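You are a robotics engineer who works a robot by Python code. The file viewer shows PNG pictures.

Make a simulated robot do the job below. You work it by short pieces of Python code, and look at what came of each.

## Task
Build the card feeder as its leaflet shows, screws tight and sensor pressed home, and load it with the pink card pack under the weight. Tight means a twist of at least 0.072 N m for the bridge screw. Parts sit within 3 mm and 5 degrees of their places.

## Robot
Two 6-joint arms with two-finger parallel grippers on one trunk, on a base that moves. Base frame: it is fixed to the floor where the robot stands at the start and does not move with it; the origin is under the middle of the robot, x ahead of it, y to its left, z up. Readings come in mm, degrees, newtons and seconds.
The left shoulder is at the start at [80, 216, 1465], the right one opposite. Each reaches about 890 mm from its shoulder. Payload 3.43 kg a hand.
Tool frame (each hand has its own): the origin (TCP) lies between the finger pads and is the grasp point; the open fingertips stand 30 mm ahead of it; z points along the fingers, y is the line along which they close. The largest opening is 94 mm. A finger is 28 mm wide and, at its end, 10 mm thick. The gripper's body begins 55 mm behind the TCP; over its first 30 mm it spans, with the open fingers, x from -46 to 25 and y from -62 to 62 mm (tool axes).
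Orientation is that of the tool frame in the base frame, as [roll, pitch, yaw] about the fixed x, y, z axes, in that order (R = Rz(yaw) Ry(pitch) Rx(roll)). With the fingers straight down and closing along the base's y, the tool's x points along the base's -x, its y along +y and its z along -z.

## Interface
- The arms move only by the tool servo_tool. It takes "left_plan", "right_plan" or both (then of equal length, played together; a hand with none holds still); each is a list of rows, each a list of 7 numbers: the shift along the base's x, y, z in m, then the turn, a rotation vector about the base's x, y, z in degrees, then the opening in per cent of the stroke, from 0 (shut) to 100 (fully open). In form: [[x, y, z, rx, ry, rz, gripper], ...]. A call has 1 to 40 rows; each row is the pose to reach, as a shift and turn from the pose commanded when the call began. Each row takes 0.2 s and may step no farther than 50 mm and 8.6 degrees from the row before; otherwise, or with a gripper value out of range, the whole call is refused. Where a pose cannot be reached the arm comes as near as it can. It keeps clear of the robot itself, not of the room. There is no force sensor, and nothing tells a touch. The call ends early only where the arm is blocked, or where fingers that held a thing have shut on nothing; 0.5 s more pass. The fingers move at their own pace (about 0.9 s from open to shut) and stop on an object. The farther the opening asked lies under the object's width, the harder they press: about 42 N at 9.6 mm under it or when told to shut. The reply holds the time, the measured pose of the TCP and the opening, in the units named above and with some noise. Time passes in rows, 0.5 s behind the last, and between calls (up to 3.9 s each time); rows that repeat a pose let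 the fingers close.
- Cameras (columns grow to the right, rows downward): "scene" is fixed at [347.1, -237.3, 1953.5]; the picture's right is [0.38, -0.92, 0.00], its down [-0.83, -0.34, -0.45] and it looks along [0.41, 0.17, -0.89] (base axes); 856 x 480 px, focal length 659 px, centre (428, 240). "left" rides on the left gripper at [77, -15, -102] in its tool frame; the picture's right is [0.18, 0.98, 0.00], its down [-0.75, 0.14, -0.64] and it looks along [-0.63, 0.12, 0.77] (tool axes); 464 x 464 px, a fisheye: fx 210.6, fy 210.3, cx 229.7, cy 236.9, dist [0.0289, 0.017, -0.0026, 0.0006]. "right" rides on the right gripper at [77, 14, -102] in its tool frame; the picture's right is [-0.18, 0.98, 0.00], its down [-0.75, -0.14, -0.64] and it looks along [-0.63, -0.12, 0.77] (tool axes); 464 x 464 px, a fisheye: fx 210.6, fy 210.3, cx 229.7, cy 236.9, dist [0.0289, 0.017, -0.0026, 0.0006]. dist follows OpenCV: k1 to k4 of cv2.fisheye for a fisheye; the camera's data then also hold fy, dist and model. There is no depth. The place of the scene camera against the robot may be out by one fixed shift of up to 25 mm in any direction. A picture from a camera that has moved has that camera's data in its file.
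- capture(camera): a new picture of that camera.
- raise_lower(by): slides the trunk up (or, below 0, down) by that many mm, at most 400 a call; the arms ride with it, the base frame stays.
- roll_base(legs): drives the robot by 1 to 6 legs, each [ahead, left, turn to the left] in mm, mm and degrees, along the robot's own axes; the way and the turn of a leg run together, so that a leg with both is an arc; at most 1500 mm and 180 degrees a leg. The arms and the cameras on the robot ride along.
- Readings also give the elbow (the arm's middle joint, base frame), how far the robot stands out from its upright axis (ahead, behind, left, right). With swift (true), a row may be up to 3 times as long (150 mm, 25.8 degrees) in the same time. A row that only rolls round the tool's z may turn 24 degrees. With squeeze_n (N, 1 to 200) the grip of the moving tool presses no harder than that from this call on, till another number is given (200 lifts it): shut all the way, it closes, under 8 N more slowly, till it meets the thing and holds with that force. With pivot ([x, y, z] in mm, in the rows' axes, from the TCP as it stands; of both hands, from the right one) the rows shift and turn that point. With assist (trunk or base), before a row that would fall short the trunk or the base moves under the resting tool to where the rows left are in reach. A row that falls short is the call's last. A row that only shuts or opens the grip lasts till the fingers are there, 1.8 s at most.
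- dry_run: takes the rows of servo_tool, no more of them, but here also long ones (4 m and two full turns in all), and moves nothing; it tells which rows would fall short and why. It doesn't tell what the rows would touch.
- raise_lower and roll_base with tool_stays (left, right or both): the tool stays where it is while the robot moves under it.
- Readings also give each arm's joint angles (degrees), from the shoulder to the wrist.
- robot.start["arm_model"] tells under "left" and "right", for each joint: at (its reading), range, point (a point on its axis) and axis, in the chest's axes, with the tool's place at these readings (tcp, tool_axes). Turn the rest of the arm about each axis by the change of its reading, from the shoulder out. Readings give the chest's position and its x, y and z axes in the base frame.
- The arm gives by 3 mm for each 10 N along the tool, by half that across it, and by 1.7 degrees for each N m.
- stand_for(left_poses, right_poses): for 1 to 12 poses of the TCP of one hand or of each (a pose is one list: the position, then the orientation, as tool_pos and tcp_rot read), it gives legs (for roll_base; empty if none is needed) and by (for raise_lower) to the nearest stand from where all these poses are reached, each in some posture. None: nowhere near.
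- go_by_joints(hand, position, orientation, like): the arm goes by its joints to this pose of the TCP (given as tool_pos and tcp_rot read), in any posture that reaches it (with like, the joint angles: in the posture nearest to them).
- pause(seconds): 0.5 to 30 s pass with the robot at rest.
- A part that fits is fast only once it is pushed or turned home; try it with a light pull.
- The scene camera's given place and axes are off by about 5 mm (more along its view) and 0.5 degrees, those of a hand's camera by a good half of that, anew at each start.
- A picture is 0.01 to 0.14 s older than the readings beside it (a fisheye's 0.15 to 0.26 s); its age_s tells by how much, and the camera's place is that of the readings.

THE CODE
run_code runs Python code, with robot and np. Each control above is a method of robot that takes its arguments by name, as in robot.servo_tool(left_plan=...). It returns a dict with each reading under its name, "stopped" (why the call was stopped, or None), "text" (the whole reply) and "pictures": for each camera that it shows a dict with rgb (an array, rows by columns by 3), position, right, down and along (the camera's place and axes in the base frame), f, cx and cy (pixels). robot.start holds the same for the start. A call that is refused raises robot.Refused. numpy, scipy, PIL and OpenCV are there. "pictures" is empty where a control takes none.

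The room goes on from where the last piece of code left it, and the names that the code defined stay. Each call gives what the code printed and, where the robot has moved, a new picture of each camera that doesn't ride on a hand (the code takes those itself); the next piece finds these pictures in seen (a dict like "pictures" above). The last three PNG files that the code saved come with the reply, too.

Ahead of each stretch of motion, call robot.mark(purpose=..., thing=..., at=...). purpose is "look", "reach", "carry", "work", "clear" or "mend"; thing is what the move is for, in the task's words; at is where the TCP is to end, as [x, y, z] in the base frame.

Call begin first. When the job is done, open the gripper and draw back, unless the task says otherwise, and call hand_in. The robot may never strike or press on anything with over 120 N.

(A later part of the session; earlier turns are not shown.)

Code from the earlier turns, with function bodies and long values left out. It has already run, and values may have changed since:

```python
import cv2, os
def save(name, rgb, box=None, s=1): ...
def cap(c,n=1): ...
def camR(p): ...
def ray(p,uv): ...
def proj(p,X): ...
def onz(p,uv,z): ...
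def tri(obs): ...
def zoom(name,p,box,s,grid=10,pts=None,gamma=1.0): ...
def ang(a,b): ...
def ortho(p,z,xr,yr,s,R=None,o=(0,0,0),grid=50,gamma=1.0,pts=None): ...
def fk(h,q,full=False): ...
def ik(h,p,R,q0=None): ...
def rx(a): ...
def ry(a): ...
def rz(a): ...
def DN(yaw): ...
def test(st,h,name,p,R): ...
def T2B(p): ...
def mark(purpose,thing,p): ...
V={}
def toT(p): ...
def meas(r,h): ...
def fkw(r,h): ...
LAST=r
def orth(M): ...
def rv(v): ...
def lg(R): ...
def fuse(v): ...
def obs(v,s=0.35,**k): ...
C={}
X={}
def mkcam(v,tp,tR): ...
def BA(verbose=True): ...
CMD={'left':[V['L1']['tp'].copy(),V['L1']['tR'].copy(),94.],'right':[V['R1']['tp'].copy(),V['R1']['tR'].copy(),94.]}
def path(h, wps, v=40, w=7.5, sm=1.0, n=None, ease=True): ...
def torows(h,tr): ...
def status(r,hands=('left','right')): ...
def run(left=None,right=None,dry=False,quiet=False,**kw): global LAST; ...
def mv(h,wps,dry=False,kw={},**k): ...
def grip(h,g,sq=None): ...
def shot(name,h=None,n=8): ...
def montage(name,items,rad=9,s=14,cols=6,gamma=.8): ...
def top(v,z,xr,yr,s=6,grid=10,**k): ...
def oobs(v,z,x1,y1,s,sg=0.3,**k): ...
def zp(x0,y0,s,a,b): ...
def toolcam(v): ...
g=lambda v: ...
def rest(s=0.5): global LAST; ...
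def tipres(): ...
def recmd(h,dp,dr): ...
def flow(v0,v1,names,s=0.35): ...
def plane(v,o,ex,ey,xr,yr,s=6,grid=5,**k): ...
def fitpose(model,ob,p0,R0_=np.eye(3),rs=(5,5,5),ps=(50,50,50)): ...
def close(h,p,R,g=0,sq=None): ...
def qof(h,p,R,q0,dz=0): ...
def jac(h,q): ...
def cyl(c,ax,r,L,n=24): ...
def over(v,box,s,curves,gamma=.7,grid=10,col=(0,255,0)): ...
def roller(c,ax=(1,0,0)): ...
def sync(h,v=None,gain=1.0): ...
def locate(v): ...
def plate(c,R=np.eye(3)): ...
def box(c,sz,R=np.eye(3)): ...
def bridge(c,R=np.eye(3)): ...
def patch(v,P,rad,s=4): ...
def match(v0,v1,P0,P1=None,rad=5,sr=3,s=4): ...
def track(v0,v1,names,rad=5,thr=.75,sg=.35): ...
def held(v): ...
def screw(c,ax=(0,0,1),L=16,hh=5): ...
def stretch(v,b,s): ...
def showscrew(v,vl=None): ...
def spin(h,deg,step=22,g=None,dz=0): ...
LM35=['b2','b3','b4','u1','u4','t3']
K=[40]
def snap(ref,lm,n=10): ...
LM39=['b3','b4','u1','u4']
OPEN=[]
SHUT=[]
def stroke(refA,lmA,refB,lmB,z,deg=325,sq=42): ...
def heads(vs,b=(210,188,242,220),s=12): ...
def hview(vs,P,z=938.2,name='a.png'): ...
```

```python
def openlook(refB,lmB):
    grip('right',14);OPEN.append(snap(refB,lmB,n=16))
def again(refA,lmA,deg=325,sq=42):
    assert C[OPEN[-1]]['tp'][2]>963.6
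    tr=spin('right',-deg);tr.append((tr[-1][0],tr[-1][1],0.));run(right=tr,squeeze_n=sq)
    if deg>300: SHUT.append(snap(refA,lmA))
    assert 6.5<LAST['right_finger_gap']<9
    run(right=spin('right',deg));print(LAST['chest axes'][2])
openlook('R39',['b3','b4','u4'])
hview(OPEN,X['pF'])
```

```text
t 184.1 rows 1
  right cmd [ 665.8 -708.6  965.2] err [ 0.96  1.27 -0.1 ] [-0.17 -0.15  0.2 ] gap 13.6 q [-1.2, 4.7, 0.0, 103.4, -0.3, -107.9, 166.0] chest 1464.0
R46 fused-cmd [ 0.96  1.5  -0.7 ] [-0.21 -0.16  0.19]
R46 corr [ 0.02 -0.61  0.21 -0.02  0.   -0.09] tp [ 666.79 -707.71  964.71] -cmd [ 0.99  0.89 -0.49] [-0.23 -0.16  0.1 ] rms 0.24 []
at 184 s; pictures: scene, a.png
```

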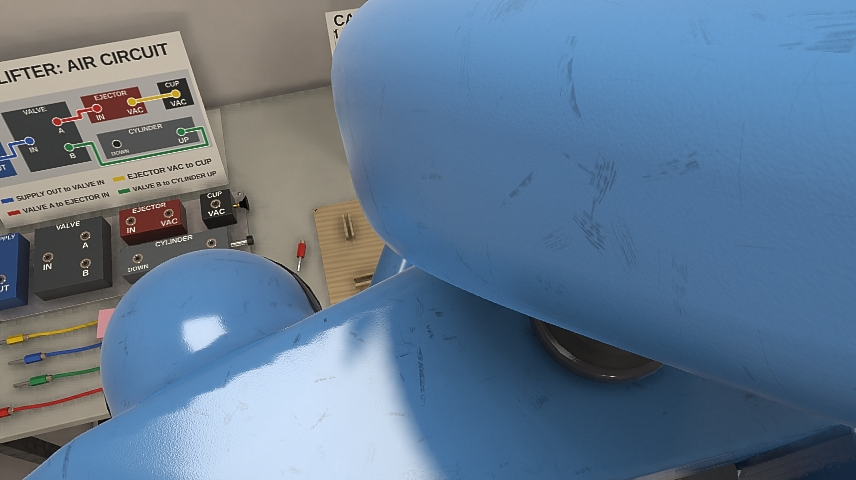

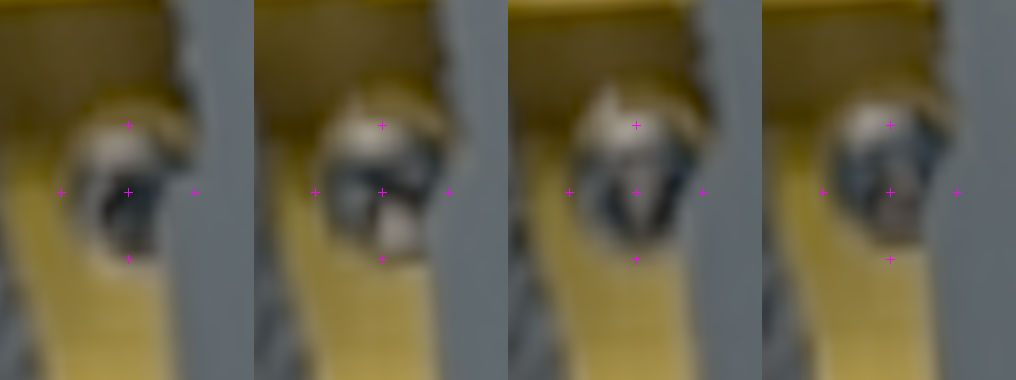

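```python
p,R,g_=CMD['right'];p=p+[-.2,-.2,-.8]
run(right=[(p,R,14.)],quiet=True)
again('R38',LM35)
rest();status(LAST,['right'])
openlook('R39',['b3','b4','u4'])
hview(OPEN,X['pF'])
```

```text
t 188.4 rows 17
  right cmd [ 665.6 -708.8  964.4] err [0.89 0.42 0.9 ] [-0.26 -0.12  0.2 ] gap 7.6 q [-1.0, 4.6, 0.0, 103.5, -0.3, -107.9, -159.2] chest 1464.0
R47 fused-cmd [0.67 0.43 0.55] [-0.28 -0.17  0.2 ]
R47 corr [-0.63 -0.11  0.04 -0.    0.01  0.01] tp [ 665.64 -708.48  965.  ] -cmd [0.04 0.32 0.6 ] [-0.28 -0.16  0.21] rms 0.09 []
t 192.0 rows 16
  right cmd [ 665.6 -708.8  964.4] err [0.95 0.   0.8 ] [-0.12  0.07 -0.4 ] gap 7.6 q [-0.9, 4.8, 0.0, 103.2, -0.2, -108.2, 166.3] chest 1465.5
[0.0, -0.0003, 1.0]
  right cmd [ 665.6 -708.8  964.4] err [1.01 0.09 0.8 ] [-0.22  0.05 -0.4 ] gap 7.6 q [-1.0, 4.8, 0.0, 103.2, -0.2, -108.2, 166.4] chest 1465.5
t 193.1 rows 1
  right cmd [ 665.6 -708.8  964.4] err [0.19 2.18 0.5 ] [-0.17  0.26 -0.2 ] gap 13.8 q [-1.0, 4.8, 0.0, 103.1, -0.2, -108.2, 166.2] chest 1464.5
R48 fused-cmd [0.54 2.14 0.53] [-0.2   0.25 -0.17]
R48 corr [-0.13 -1.31 -0.03 -0.03  0.   -0.03] tp [ 666.01 -707.97  964.9 ] -cmd [0.41 0.83 0.5 ] [-0.23  0.25 -0.21] rms 0.11 []
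at 193 s; pictures: scene, a.png
```

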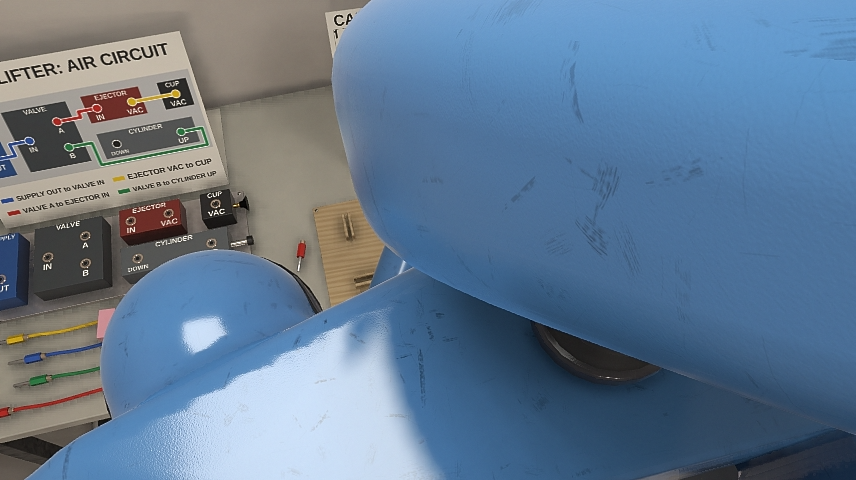

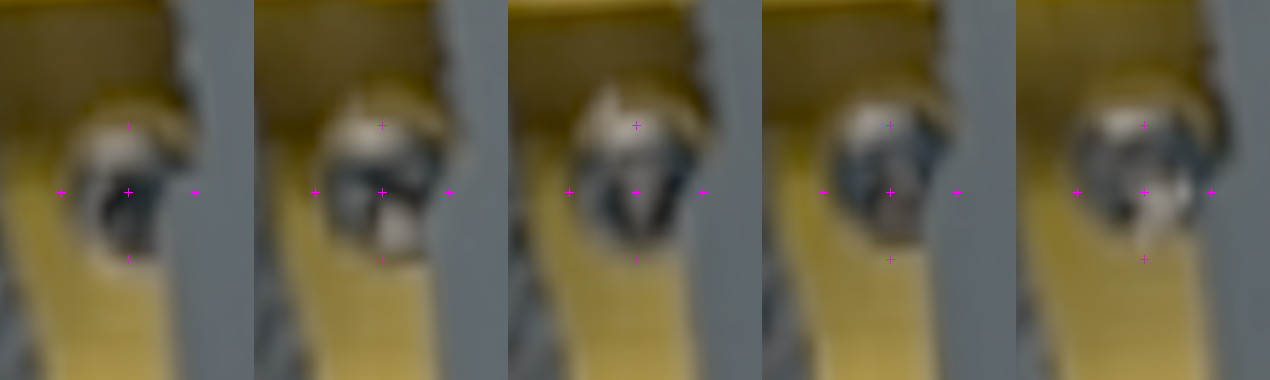

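```python
again('R38',LM35)
openlook('R39',['b3','b4','u4'])
hview(OPEN,X['pF']);hview(SHUT,X['pF'],name='b.png')
```

```text
t 197.0 rows 17
  right cmd [ 665.6 -708.8  964.4] err [-0.21  0.11  0.8 ] [-0.26 -0.12  0.2 ] gap 7.9 q [-1.0, 4.7, 0.0, 103.3, -0.2, -108.0, -159.2] chest 1464.5
R49 fused-cmd [-0.24  0.35  0.76] [-0.2  -0.04  0.2 ]
R49 corr [ 0.13  0.06 -0.12 -0.03  0.01 -0.01] tp [ 665.49 -708.4   965.04] -cmd [-0.11  0.4   0.64] [-0.23 -0.02  0.19] rms 0.16 []
t 200.7 rows 16
  right cmd [ 665.6 -708.8  964.4] err [1.07 0.17 1.2 ] [-0.41 -0.01 -0.2 ] gap 7.7 q [-1.1, 4.7, 0.0, 103.3, -0.4, -108.0, 166.2] chest 1465.1
[0.0002, -0.0004, 1.0]
t 201.6 rows 1
  right cmd [ 665.6 -708.8  964.4] err [0.44 1.   0.6 ] [0.07 0.12 0.1 ] gap 13.3 q [-1.0, 4.6, 0.0, 103.4, 0.1, -108.0, 166.1] chest 1465.0
R50 fused-cmd [0.49 1.01 0.31] [0.05 0.09 0.03]
R50 corr [-0.64  0.37 -0.04  0.    0.01 -0.01] tp [ 665.45 -707.42  964.67] -cmd [-0.15  1.38  0.27] [0.06 0.11 0.02] rms 0.06 []
at 202 s; pictures: scene, a.png, b.png
```

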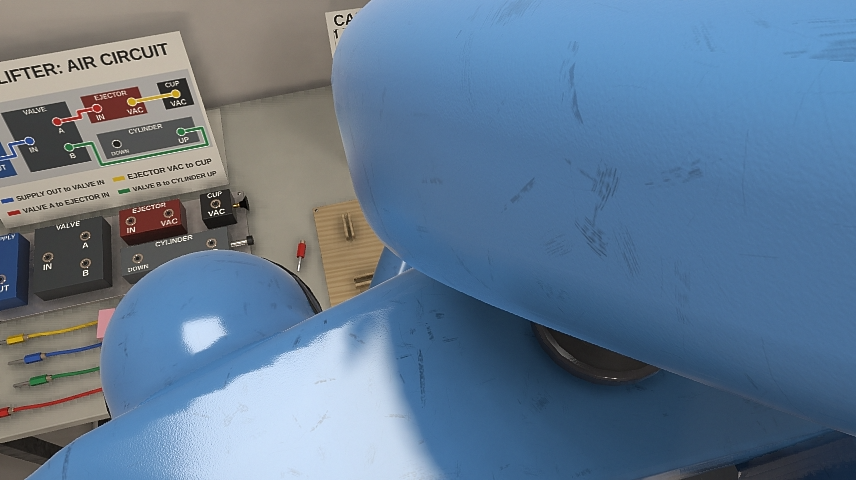

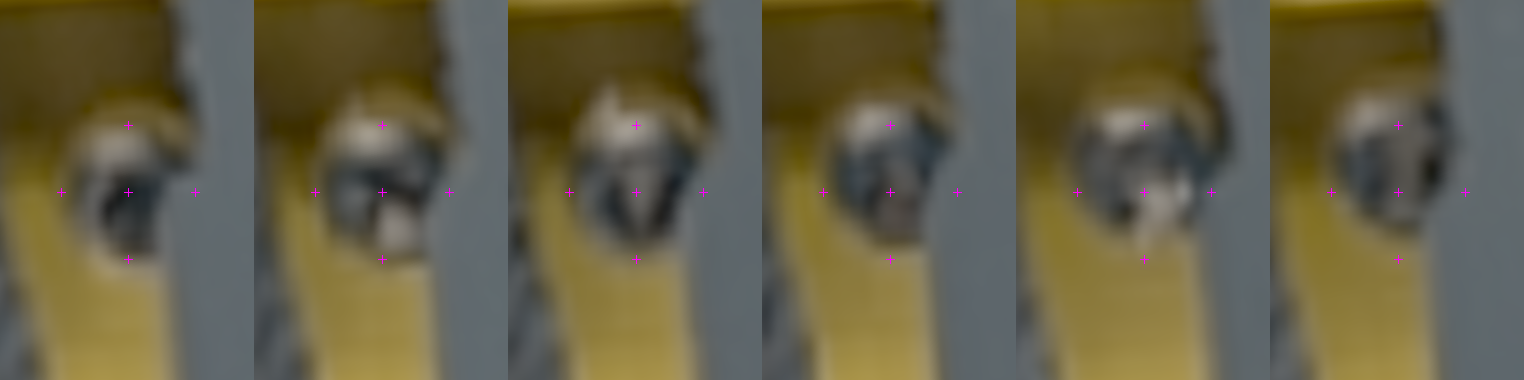

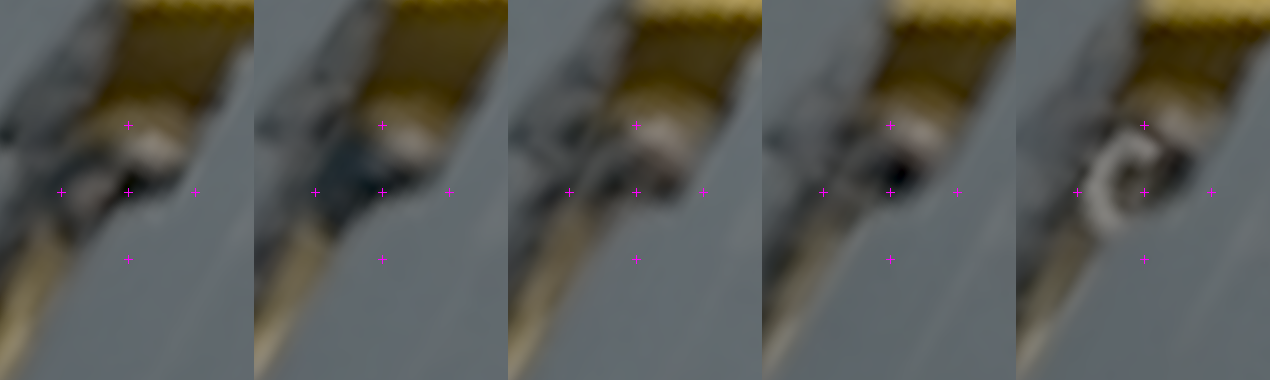

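```python
p,R,g_=CMD['right'];p=p+[0,-.2,-.6]
run(right=[(p,R,14.)],quiet=True)
again('R38',LM35)
openlook('R39',['b3','b4','u4'])
hview(OPEN[-6:],X['pF']);hview(SHUT,X['pF'],name='b.png')
```

```text
t 205.9 rows 17
  right cmd [ 665.6 -709.   963.8] err [ 0.54 -0.86  0.4 ] [-0.15  0.16  0.2 ] gap 7.8 q [-1.0, 4.9, 0.0, 103.1, -0.3, -108.2, -159.2] chest 1465.0
R51 fused-cmd [1.08 0.01 0.6 ] [-0.22  0.21  0.22]
R51 corr [-0.53  0.39  0.46 -0.    0.02 -0.07] tp [ 666.15 -708.6   964.86] -cmd [0.55 0.4  1.06] [-0.22  0.24  0.15] rms 0.14 []
t 209.5 rows 16
  right cmd [ 665.6 -709.   963.8] err [ 1.94 -0.14  0.6 ] [ 0.07  0.12 -0.1 ] gap 7.7 q [-0.8, 5.0, 0.0, 103.0, 0.1, -108.0, 166.0] chest 1465.0
[-0.0002, 0.0, 1.0]
t 210.2 rows 1
  right cmd [ 665.6 -709.   963.8] err [ 1.86 -0.08  0.6 ] [ 0.14  0.24 -0.5 ] gap 13.7 q [-0.8, 4.9, 0.0, 103.0, 0.1, -108.0, 166.3] chest 1465.0
R52 fused-cmd [1.88 0.87 0.57] [ 0.13  0.19 -0.45]
R52 corr [-0.54 -0.59  0.09 -0.02  0.01 -0.  ] tp [ 666.95 -708.72  964.46] -cmd [1.35 0.28 0.66] [ 0.1   0.2  -0.46] rms 0.19 []
at 210 s; pictures: scene, a.png, b.png
```

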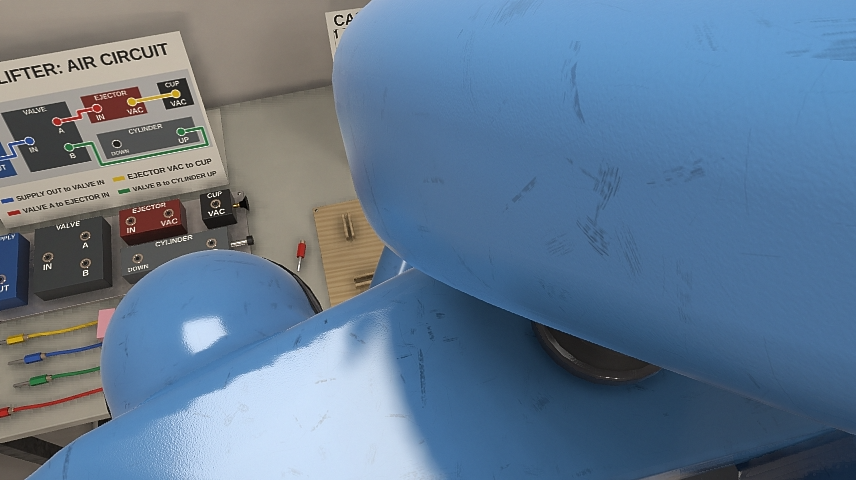

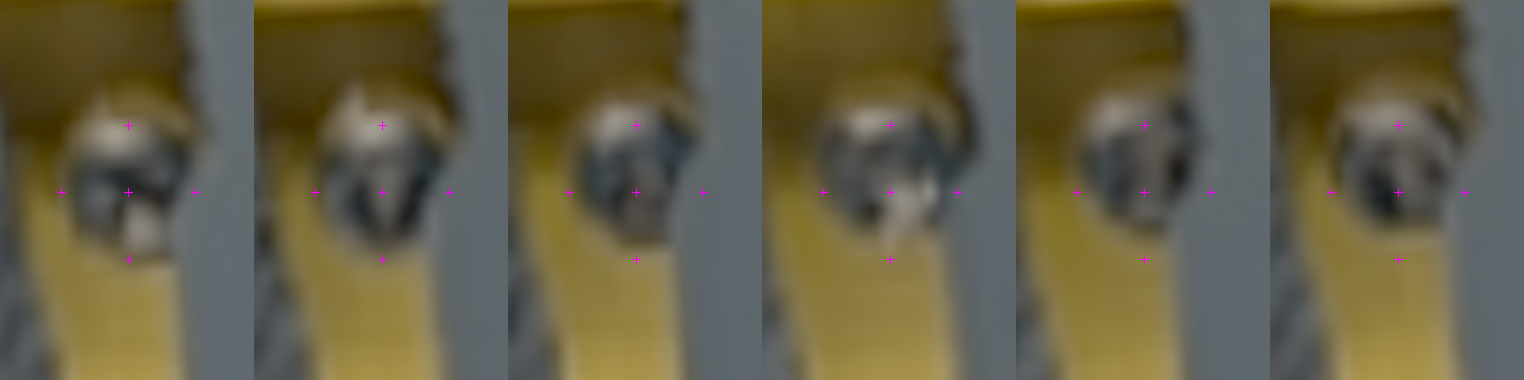

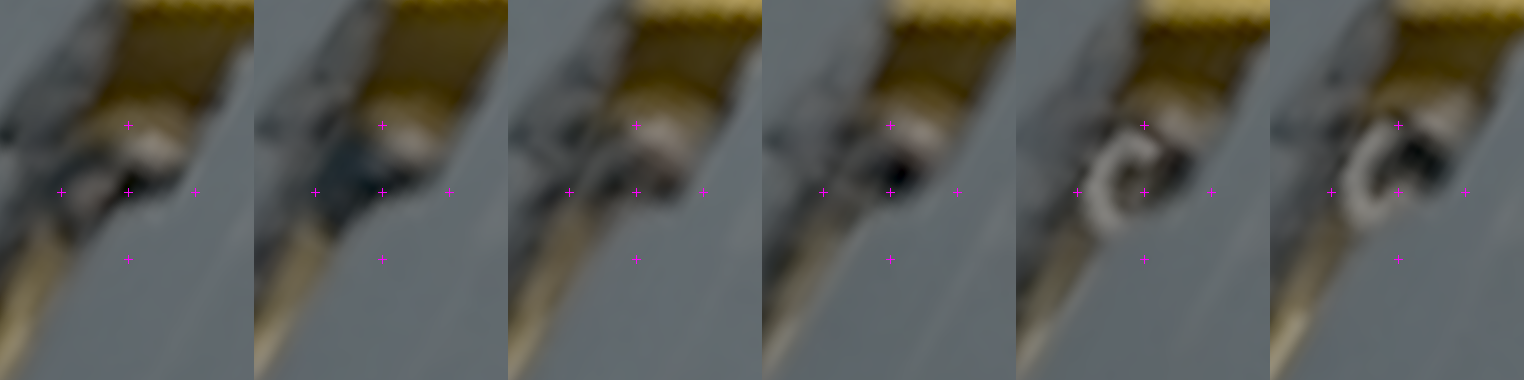

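```python
again('R38',LM35)
openlook('R39',['b3','b4','u4'])
hview(OPEN[-6:],X['pF']);hview(SHUT[-6:],X['pF'],name='b.png')
```

```text
t 214.1 rows 17
  right cmd [ 665.6 -709.   963.8] err [ 1.24 -0.25  0.7 ] [-0.15  0.16  0.2 ] gap 7.7 q [-0.9, 4.9, 0.0, 103.1, -0.2, -108.1, -159.2] chest 1465.0
R53 fused-cmd [1.5  0.42 1.09] [-0.12  0.14  0.19]
R53 corr [-0.87 -0.1   0.09 -0.02  0.04 -0.05] tp [ 666.22 -708.68  964.99] -cmd [0.62 0.32 1.19] [-0.14  0.18  0.14] rms 0.12 []
t 217.7 rows 16
  right cmd [ 665.6 -709.   963.8] err [ 1.62 -0.41  0.7 ] [ 0.26  0.17 -0.  ] gap 8.0 q [-0.5, 5.0, 0.0, 102.9, 0.3, -108.1, 165.7] chest 1465.0
[-0.0007, 0.0003, 1.0]
t 218.4 rows 1
  right cmd [ 665.6 -709.   963.8] err [ 0.21 -0.98  1.  ] [-0.17 -0.15 -0.3 ] gap 13.4 q [-0.8, 4.7, 0.0, 103.3, -0.2, -107.9, 166.1] chest 1465.0
R54 fused-cmd [ 0.81 -0.91  0.83] [-0.21 -0.13 -0.27]
R54 corr [-0.45 -0.02  0.12  0.01  0.01 -0.02] tp [ 665.96 -709.93  964.74] -cmd [ 0.36 -0.93  0.94] [-0.2  -0.11 -0.29] rms 0.14 []
at 218 s; pictures: scene, a.png, b.png
```

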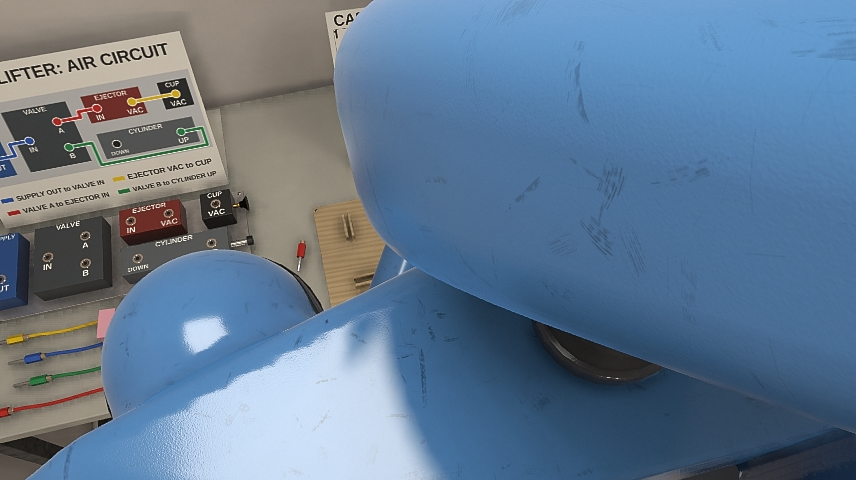

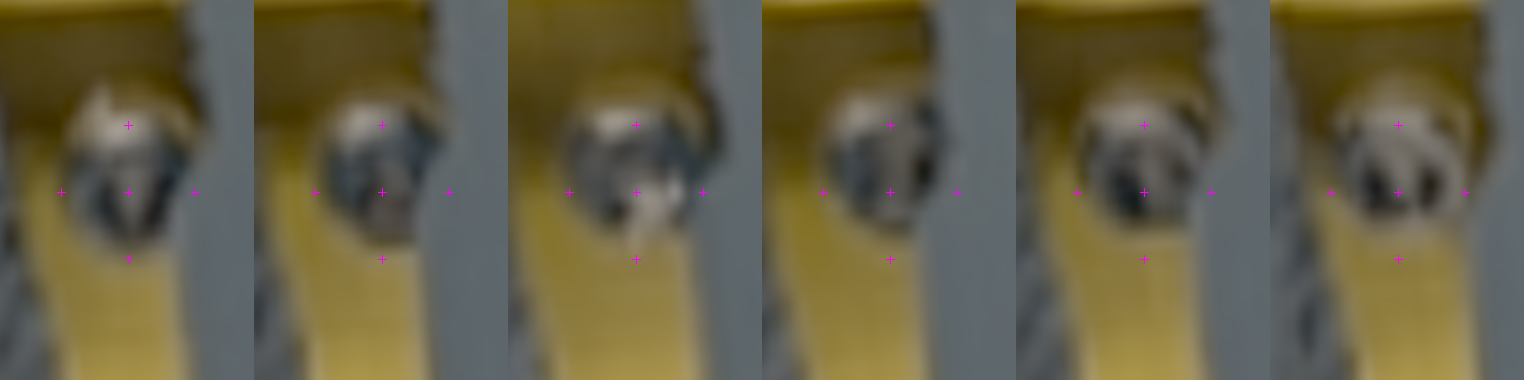

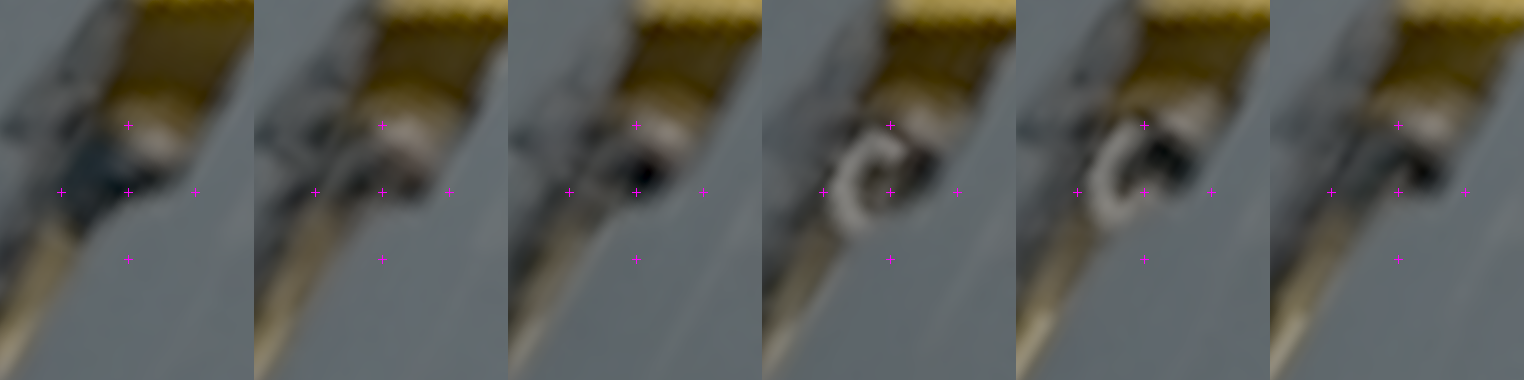

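```python
grip('right',0,15)
v0=snap('R39',['b3','b4','u4'])
p,R,g_=CMD['right']
mv('right',[(p+[0,0,5],None,None,2.5)],sm=.3)
rest();status(LAST,['right']);v1=snap('R39',['b3','b4','u4']);print(LAST['chest axes'][2])
hview([v0,v1],X['pF'])
```

```text
t 219.2 rows 1
  right cmd [ 665.6 -709.   963.8] err [0.17 0.16 0.4 ] [-0.05  0.19 -0.2 ] gap 8.3 q [-0.8, 4.9, 0.0, 103.0, -0.1, -108.2, 166.1] chest 1465.0
R55 fused-cmd [1.25 0.8  0.91] [-0.06  0.22 -0.2 ]
R55 corr [-0.79 -0.62 -0.11 -0.02  0.02 -0.01] tp [ 666.07 -708.82  964.6 ] -cmd [0.47 0.18 0.8 ] [-0.08  0.24 -0.21] rms 0.09 []
t 220.0 rows 3
  right cmd [ 665.6 -709.   968.8] err [ 0.31  0.18 -4.5 ] [-0.1   0.39 -0.  ] gap 8.3 q [-0.9, 4.9, 0.0, 103.2, -0.1, -108.4, 166.1] chest 1465.2
  right cmd [ 665.6 -709.   968.8] err [ 0.74 -0.26  0.9 ] [-0.12  0.07 -0.1 ] gap 4.9 q [-0.9, 5.0, 0.0, 103.8, -0.2, -108.8, 166.1] chest 1465.6
R56 fused-cmd [1.17 0.01 0.31] [-0.17  0.07 -0.13]
R56 corr [-0.72  0.25 -3.19 -0.02  0.02 -0.03] tp [ 666.05 -708.74  965.91] -cmd [ 0.45  0.26 -2.89] [-0.19  0.09 -0.16] rms 0.23 []
[0.0003, 0.0002, 1.0]
at 221 s; pictures: scene, a.png
```

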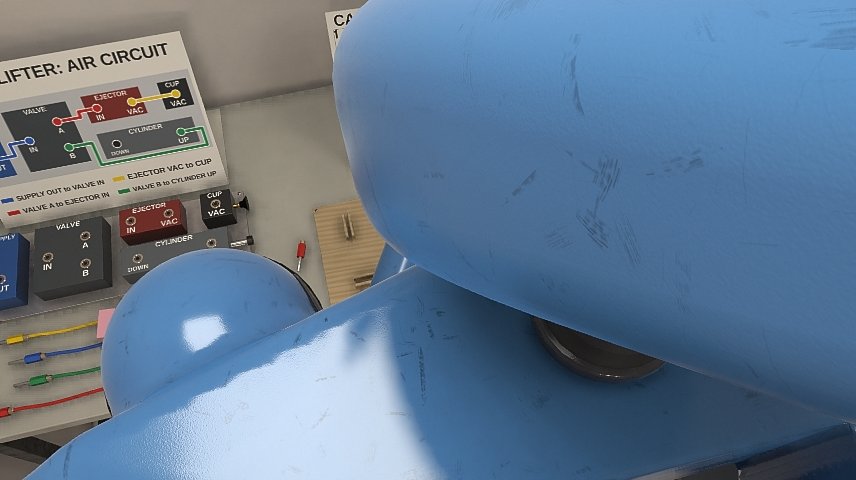

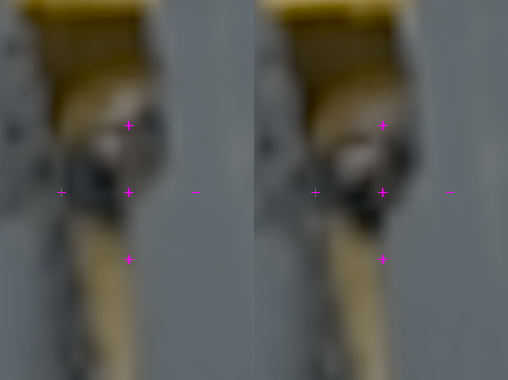

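```python
mark('reach','bridge screw',(566.6,-709.3,966))
recmd('right',(0.45,0.3,0.4),(-.1,.05,0))
tr=path('right',[((666,-709,990),DN(-165),14,9),((633,-709.3,991),DN(-55),None,20,21),((600,-709.3,991),DN(55),None,20,21),((566.6,-709.3,989),DN(167),None,20,21)],sm=.7)
print(len(tr))
run(right=tr,swift=True)
mv('right',[((566.6,-709.3,966.3),None,None,7)],sm=.7)
```

```text
20
t 225.0 rows 20
  right cmd [ 566.6 -709.3  989. ] err [-2.7   0.78 -0.2 ] [-0.14 -0.17  0.3 ] gap 12.9 q [-1.3, -10.2, 0.0, 123.6, -0.2, -113.1, -165.9] chest 1466.3
t 226.5 rows 5
  right cmd [ 566.6 -709.3  966.3] err [-0.65  0.53 -0.1 ] [-0.16 -0.27 -0.  ] gap 12.9 q [-1.2, -11.0, 0.0, 120.1, -0.2, -108.9, -165.8] chest 1466.3
at 227 s; pictures: scene
```

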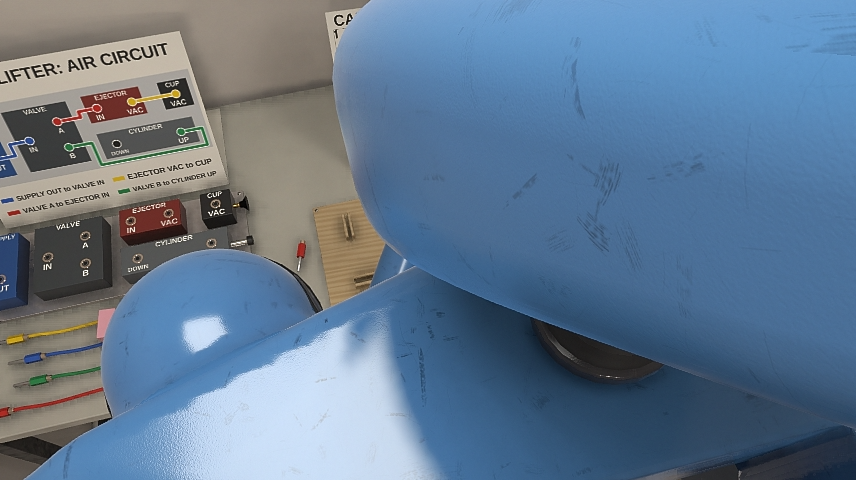

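```python
rest();LMN=['b2','b3','b4','u1'];vA=snap('R29',LMN,n=16)
hview([vA],X['pN'])
save('b.png',np.hstack([top(vA,936.5,(650,682),(-725,-693),22,grid=5,gamma=.7),cv2.resize(V[vA]['rgb'],(704,704))[:704]])) 
```

```text
R57 fused-cmd [-0.32  0.53  0.19] [-0.16 -0.26 -0.04]
R57 corr [ 0.09 -0.23 -0.19 -0.    0.    0.02] tp [ 566.37 -709.01  966.31] -cmd [-0.23  0.29  0.01] [-0.16 -0.26 -0.02] rms 0.15 []
at 227 s; pictures: scene, a.png, b.png
```

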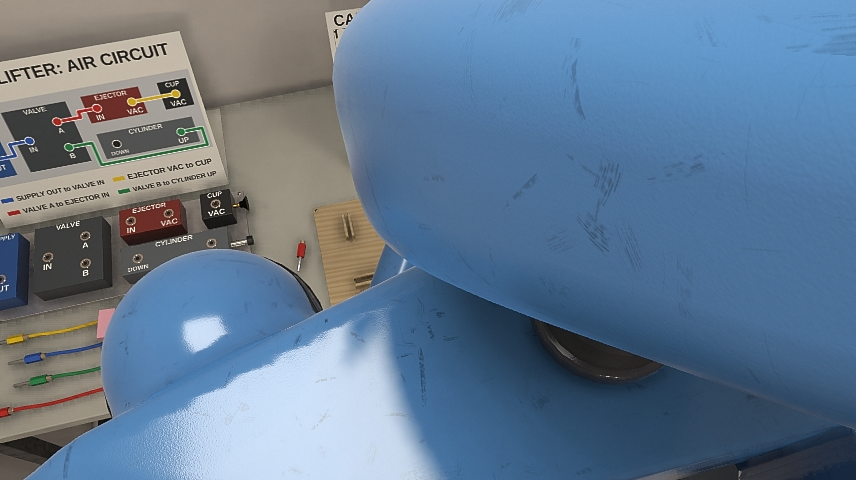

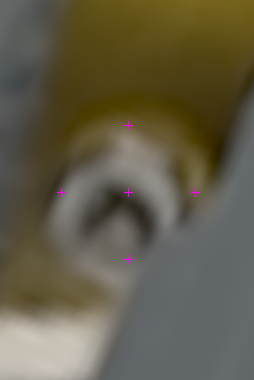

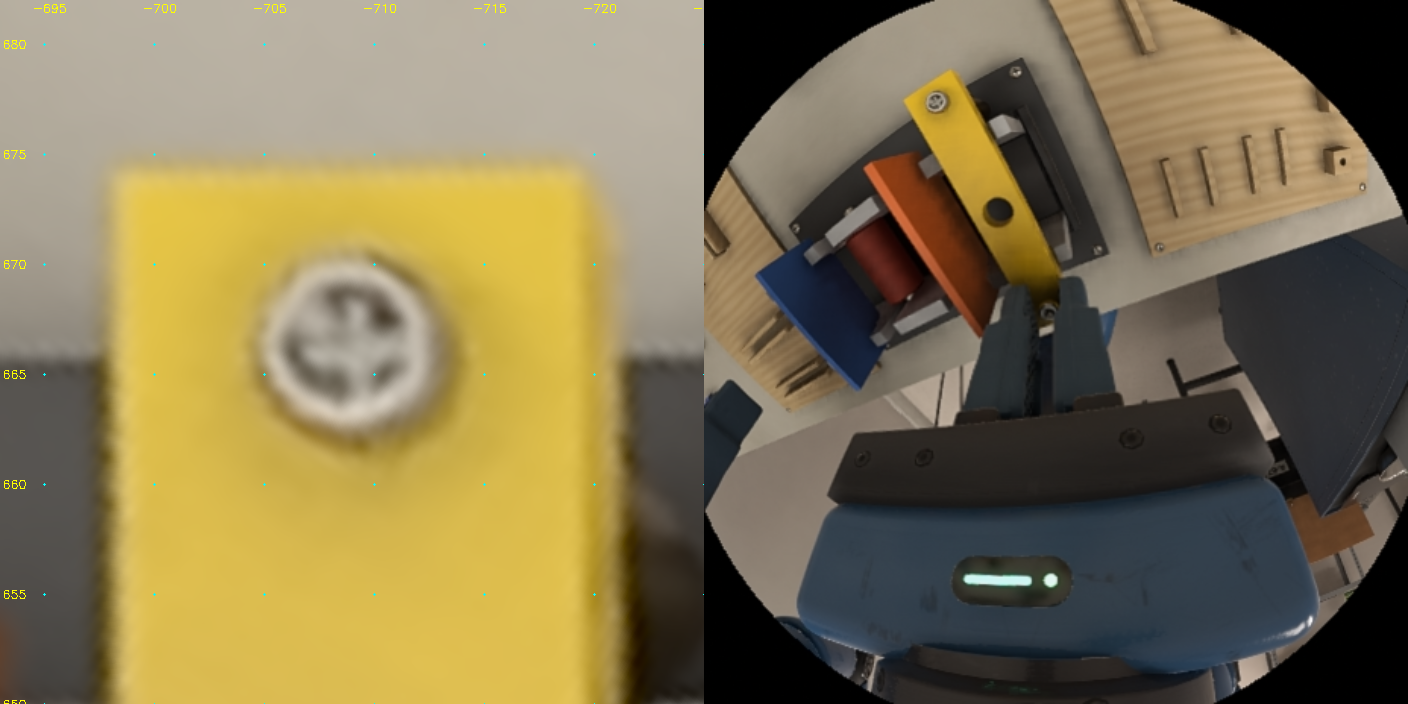

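```python
mark('work','bridge screw',(566.6,-709.3,964.8))
OPEN=[];SHUT=[];LMB=['b2','b3','b4','u1','u4']
grip('right',0,42);SHUT.append(snap(vA,LMN))
assert 6.5<LAST['right_finger_gap']<9
run(right=spin('right',334));print(LAST['chest axes'][2])
def opento(z,ref,lm):
    p,R,g0=CMD['right'];p=p.copy();p[2]=z
    run(right=[(p,R,g0),(p,R,14.)],quiet=True);OPEN.append(snap(ref,lm,n=12))
for z in (965.8,965.5,965.3,965.1):
    opento(z,'R30',LMB);again(vA,LMN,334)
opento(964.9,'R30',LMB)
hview(OPEN,X['pN']);hview(SHUT,X['pN'],name='b.png')
```

```text
t 227.6 rows 1
  right cmd [ 566.6 -709.3  966.3] err [-0.63  0.39 -0.4 ] [-0.16 -0.27 -0.  ] gap 7.7 q [-1.2, -11.0, 0.0, 120.0, -0.2, -108.8, -165.8] chest 1466.3
R58 fused-cmd [-0.3   0.37 -0.06] [-0.18 -0.26 -0.04]
R58 corr [ 0.03 -0.19 -0.15 -0.03  0.01 -0.03] tp [ 566.33 -709.12  966.08] -cmd [-0.27  0.18 -0.22] [-0.2  -0.25 -0.07] rms 0.16 []
t 231.8 rows 17
  right cmd [ 566.6 -709.3  966.3] err [ 0.25 -0.26 -0.5 ] [-0.05 -0.22  0.1 ] gap 7.7 q [-1.0, -11.0, 0.0, 119.9, 0.1, -108.8, 168.0] chest 1466.2
[0.0003, 0.0001, 1.0]
R59 fused-cmd [ 0.72 -0.32  0.17] [-0.01 -0.05  0.19]
R59 corr [-0.54  0.22  1.1   0.02 -0.01  0.  ] tp [ 566.77 -709.4   967.07] -cmd [ 0.17 -0.1   1.27] [ 0.01 -0.05  0.2 ] rms 0.12 []
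t 237.8 rows 18
  right cmd [ 566.6 -709.3  965.8] err [ 0.56 -0.36  0.1 ] [ 0.1  -0.02  0.1 ] gap 7.8 q [-0.9, -10.9, 0.0, 119.9, 0.1, -108.8, -165.9] chest 1466.3
R60 fused-cmd [ 0.77  0.03 -0.4 ] [ 0.12 -0.06  0.04]
R60 corr [-0.31 -0.26  0.16 -0.02  0.02 -0.06] tp [ 567.06 -709.53  965.56] -cmd [ 0.46 -0.23 -0.24] [ 0.1  -0.04 -0.02] rms 0.18 []
t 241.6 rows 17
  right cmd [ 566.6 -709.3  965.8] err [ 0.25  0.24 -0.4 ] [ 0.05  0.22 -0.  ] gap 7.8 q [-1.1, -10.7, 0.0, 119.6, 0.0, -109.0, 168.2] chest 1466.3
[0.0, 0.0, 1.0]
R61 fused-cmd [ 0.3   0.5  -0.47] [ 0.05  0.19 -0.08]
R61 corr [ 0.54 -0.44  0.62 -0.03 -0.02 -0.05] tp [ 567.44 -709.24  965.65] -cmd [0.84 0.06 0.15] [ 0.03  0.17 -0.12] rms 0.11 []
t 246.9 rows 18
  right cmd [ 566.6 -709.3  965.5] err [-0.21 -0.05  0.1 ] [0.02 0.1  0.  ] gap 7.7 q [-1.0, -10.8, 0.0, 119.7, 0.1, -109.0, -165.9] chest 1466.3
R62 fused-cmd [ 0.09  0.18 -0.38] [ 0.08  0.08 -0.01]
R62 corr [ 0.13 -0.23  0.23 -0.01 -0.    0.01] tp [ 566.83 -709.34  965.35] -cmd [ 0.23 -0.04 -0.15] [0.07 0.08 0.  ] rms 0.12 []
t 250.8 rows 17
  right cmd [ 566.6 -709.3  965.5] err [ 0.11  0.22 -0.1 ] [-0.02  0.1  -0.2 ] gap 7.7 q [-1.2, -10.7, 0.0, 119.6, 0.0, -109.0, 168.4] chest 1464.1
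[0.0001, -0.0005, 1.0]
R63 fused-cmd [-0.39  0.41 -0.59] [-0.08  0.08 -0.19]
R63 corr [ 0.74 -0.64  0.51 -0.03 -0.02 -0.01] tp [ 566.96 -709.53  965.22] -cmd [ 0.36 -0.23 -0.08] [-0.12  0.06 -0.2 ] rms 0.08 []
t 256.2 rows 18
  right cmd [ 566.6 -709.3  965.3] err [-0.92 -0.51 -0.4 ] [0.02 0.1  0.4 ] gap 7.7 q [-1.0, -10.8, 0.0, 119.7, 0.0, -109.0, -166.4] chest 1464.8
R64 fused-cmd [-0.98 -0.14 -0.07] [0.05 0.1  0.46]
R64 corr [ 0.67  0.24  0.16  0.   -0.02  0.03] tp [ 566.29 -709.2   965.39] -cmd [-0.31  0.1   0.09] [0.05 0.08 0.49] rms 0.08 []
t 260.4 rows 17
  right cmd [ 566.6 -709.3  965.3] err [-0.3  -0.35 -0.5 ] [ 0.1   0.02 -0.1 ] gap 7.7 q [-1.0, -10.8, 0.0, 119.8, 0.1, -109.0, 168.2] chest 1466.7
[0.0003, -0.0005, 1.0]
R65 fused-cmd [ 0.72 -0.97 -0.3 ] [ 0.19  0.08 -0.08]
R65 corr [-1.15  0.23  0.62 -0.03  0.03  0.07] tp [ 566.17 -710.04  965.42] -cmd [-0.43 -0.74  0.32] [ 0.16  0.11 -0.01] rms 0.17 []
t 265.6 rows 18
  right cmd [ 566.6 -709.3  965.1] err [-0.39  0.21  0.7 ] [-0.19  0.04  0.  ] gap 7.7 q [-1.3, -10.8, 0.0, 119.7, -0.2, -109.0, -165.9] chest 1466.7
R66 fused-cmd [0.11 0.52 0.3 ] [-0.21  0.01  0.07]
R66 corr [-0.01  0.02  0.   -0.01  0.    0.03] tp [ 566.7  -708.77  965.4 ] -cmd [0.1  0.53 0.3 ] [-0.22  0.01  0.1 ] rms 0.11 []
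t 269.4 rows 17
  right cmd [ 566.6 -709.3  965.1] err [-0.47  0.27  0.3 ] [ 0.1   0.02 -0.  ] gap 7.6 q [-1.0, -10.9, 0.0, 119.7, 0.0, -108.8, 168.1] chest 1465.6
[-0.0003, 0.0002, 1.0]
R67 fused-cmd [-1.33 -0.   -0.85] [ 0.14 -0.07 -0.22]
R67 corr [ 0.53 -0.52  1.01 -0.04 -0.   -0.03] tp [ 565.8  -709.83  965.06] -cmd [-0.8  -0.53  0.16] [ 0.1  -0.08 -0.25] rms 0.16 []
at 270 s; pictures: scene, a.png, b.png
```

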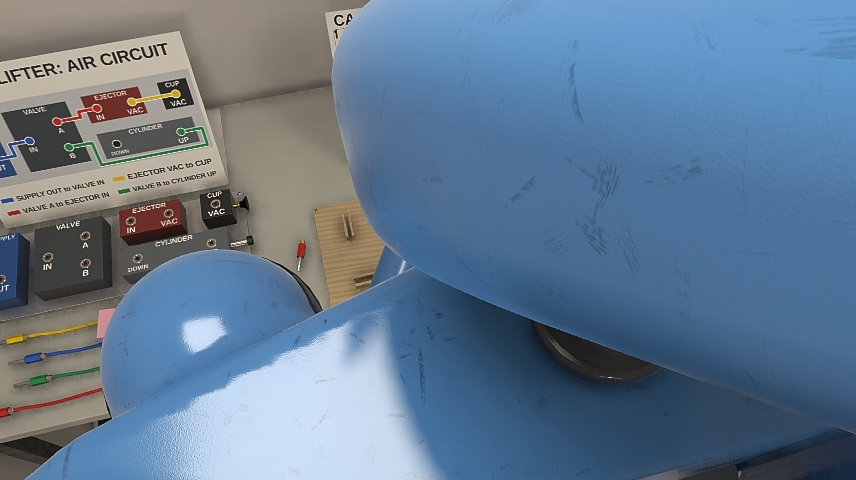

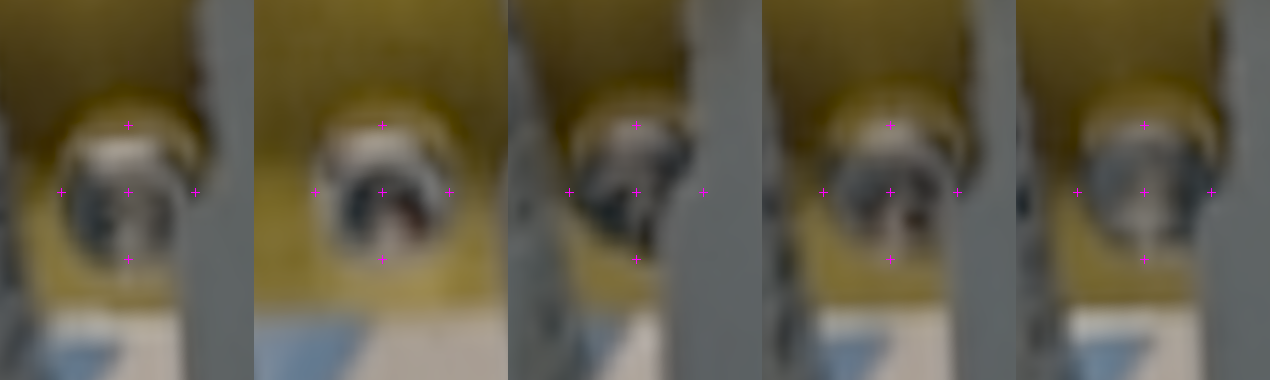

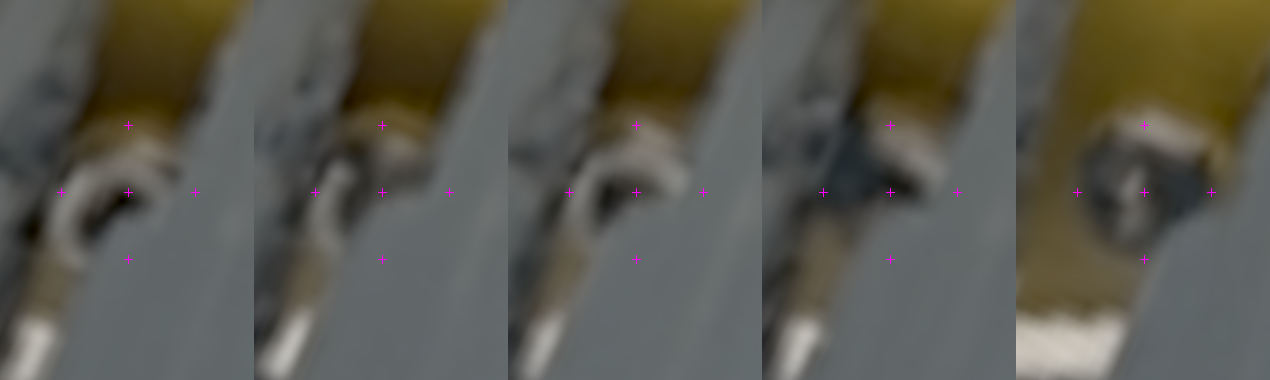

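```python
again(vA,LMN,334);opento(964.8,'R30',LMB)
again(vA,LMN,334);opento(964.7,'R30',LMB)
hview(OPEN[-6:],X['pN']);hview(SHUT[-6:],X['pN'],name='b.png')
```

```text
t 274.6 rows 18
  right cmd [ 566.6 -709.3  964.9] err [ 0.61 -0.28  0.5 ] [-0.31 -0.03  0.2 ] gap 7.6 q [-1.3, -10.8, 0.0, 119.7, -0.3, -108.9, -165.9] chest 1464.8
R68 fused-cmd [ 0.71 -0.45  0.18] [-0.28  0.01  0.19]
R68 corr [-0.57  0.47  0.04 -0.01  0.02 -0.01] tp [ 566.74 -709.28  965.11] -cmd [0.14 0.02 0.21] [-0.29  0.03  0.17] rms 0.16 []
t 278.5 rows 17
  right cmd [ 566.6 -709.3  964.9] err [ 0.28 -0.4   0.5 ] [ 0.22 -0.05 -0.1 ] gap 7.8 q [-0.9, -11.0, 0.0, 119.9, 0.2, -108.9, 168.1] chest 1465.9
[0.0006, 0.0002, 1.0]
R69 fused-cmd [ 0.19 -0.39  0.2 ] [ 0.22 -0.06 -0.1 ]
R69 corr [-0.46  0.06 -0.12 -0.01  0.01  0.02] tp [ 566.33 -709.63  964.88] -cmd [-0.27 -0.33  0.08] [ 0.21 -0.05 -0.07] rms 0.05 []
t 284.0 rows 18
  right cmd [ 566.6 -709.3  964.8] err [ 0.34 -0.32  0.5 ] [ 0.1  -0.02  0.3 ] gap 7.5 q [-0.9, -10.9, 0.0, 119.7, 0.1, -108.8, -166.3] chest 1464.3
R70 fused-cmd [-0.21  0.4   0.04] [0.12 0.02 0.32]
R70 corr [ 0.16 -0.26  0.18 -0.01 -0.   -0.02] tp [ 566.55 -709.16  965.02] -cmd [-0.05  0.14  0.22] [0.11 0.01 0.3 ] rms 0.14 []
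t 287.8 rows 17
  right cmd [ 566.6 -709.3  964.8] err [ 0.89 -0.23  0.5 ] [-0.05 -0.22 -0.  ] gap 7.6 q [-1.2, -10.9, 0.0, 119.8, -0.1, -108.7, 168.3] chest 1464.3
[0.0003, -0.0001, 1.0]
R71 fused-cmd [ 0.26  1.06 -0.22] [-0.07 -0.1  -0.28]
lost u1 0.5
R71 corr [-0.46 -0.24  0.33  0.01 -0.01  0.03] tp [ 566.4  -708.48  964.81] -cmd [-0.2   0.82  0.11] [-0.07 -0.11 -0.26] rms 0.12 []
at 289 s; pictures: scene, a.png, b.png
```

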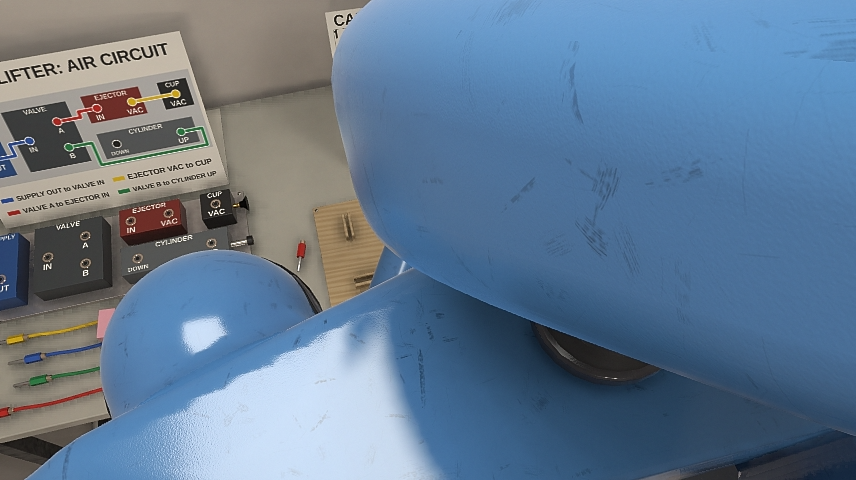

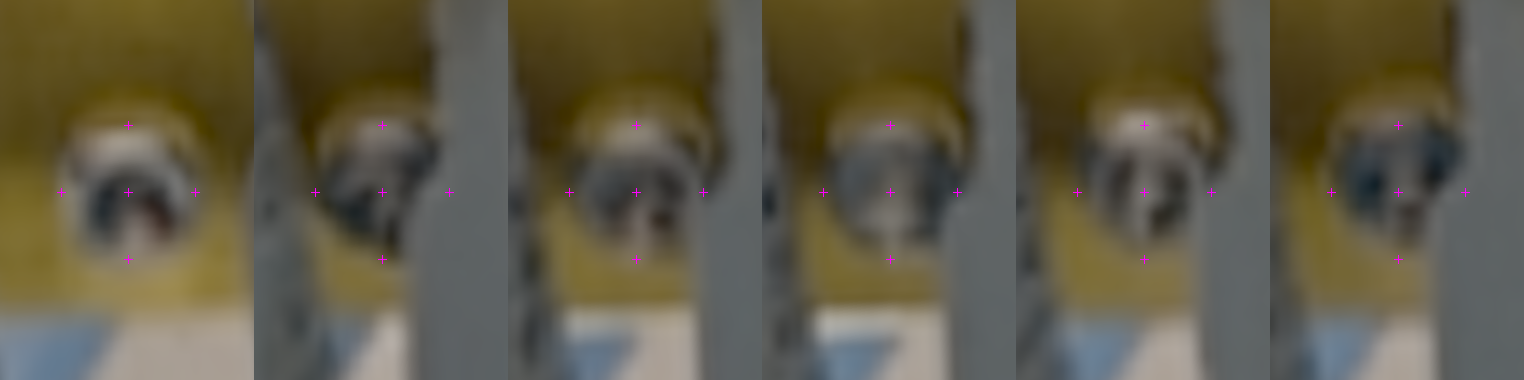

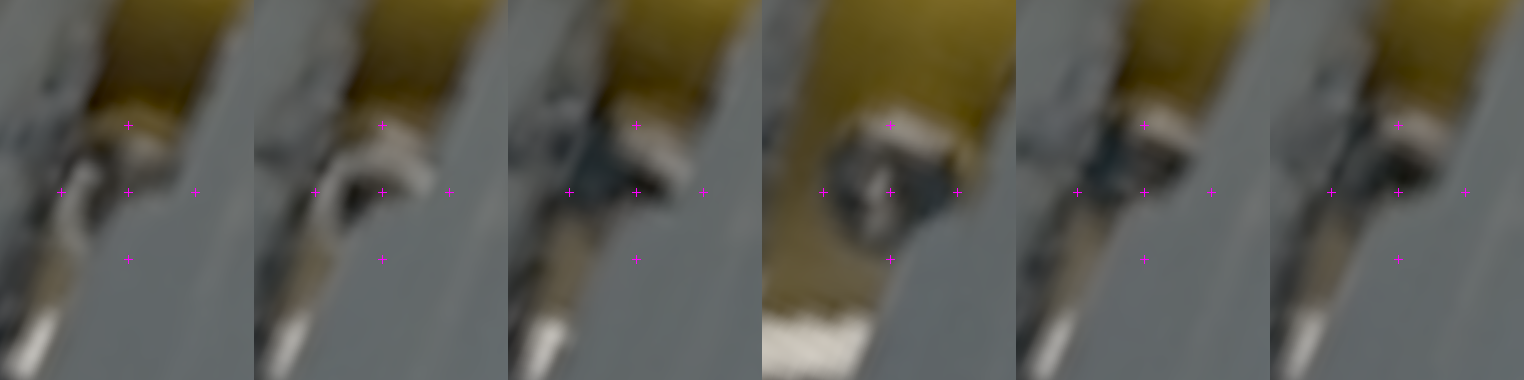

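```python
def rview(vs,P,z,s=20,r=6,gamma=.8): return np.hstack([top(v,z,(P[0]-r,P[0]+r),(P[1]-r,P[1]+r),s,grid=0,gamma=gamma)[:2*r*s,:2*r*s] for v in vs])
save('a.png',np.vstack([rview(OPEN[-6:],(666.3,-708.7),936.5),rview(SHUT[-6:],(666.3,-708.7),936.5)]))
# triangulate far head top ring from several views
shot('L72',n=16);track('L19','L72',['b1','b2','t1','t2','t4'])
zoom('b.png',V['L72'],(0,70,130,230),7,gamma=.7)
```

```text
L72 fused-cmd [-2.42  2.83  0.9 ] [-0.07 -0.17  0.08]
L72 corr [ 0.48 -0.2  -0.6   0.03 -0.05  0.01] tp [ 614.06 -517.37 1005.3 ] -cmd [-1.94  2.63  0.3 ] [-0.04 -0.21  0.08] rms 0.13 []
at 289 s; pictures: a.png, b.png
```

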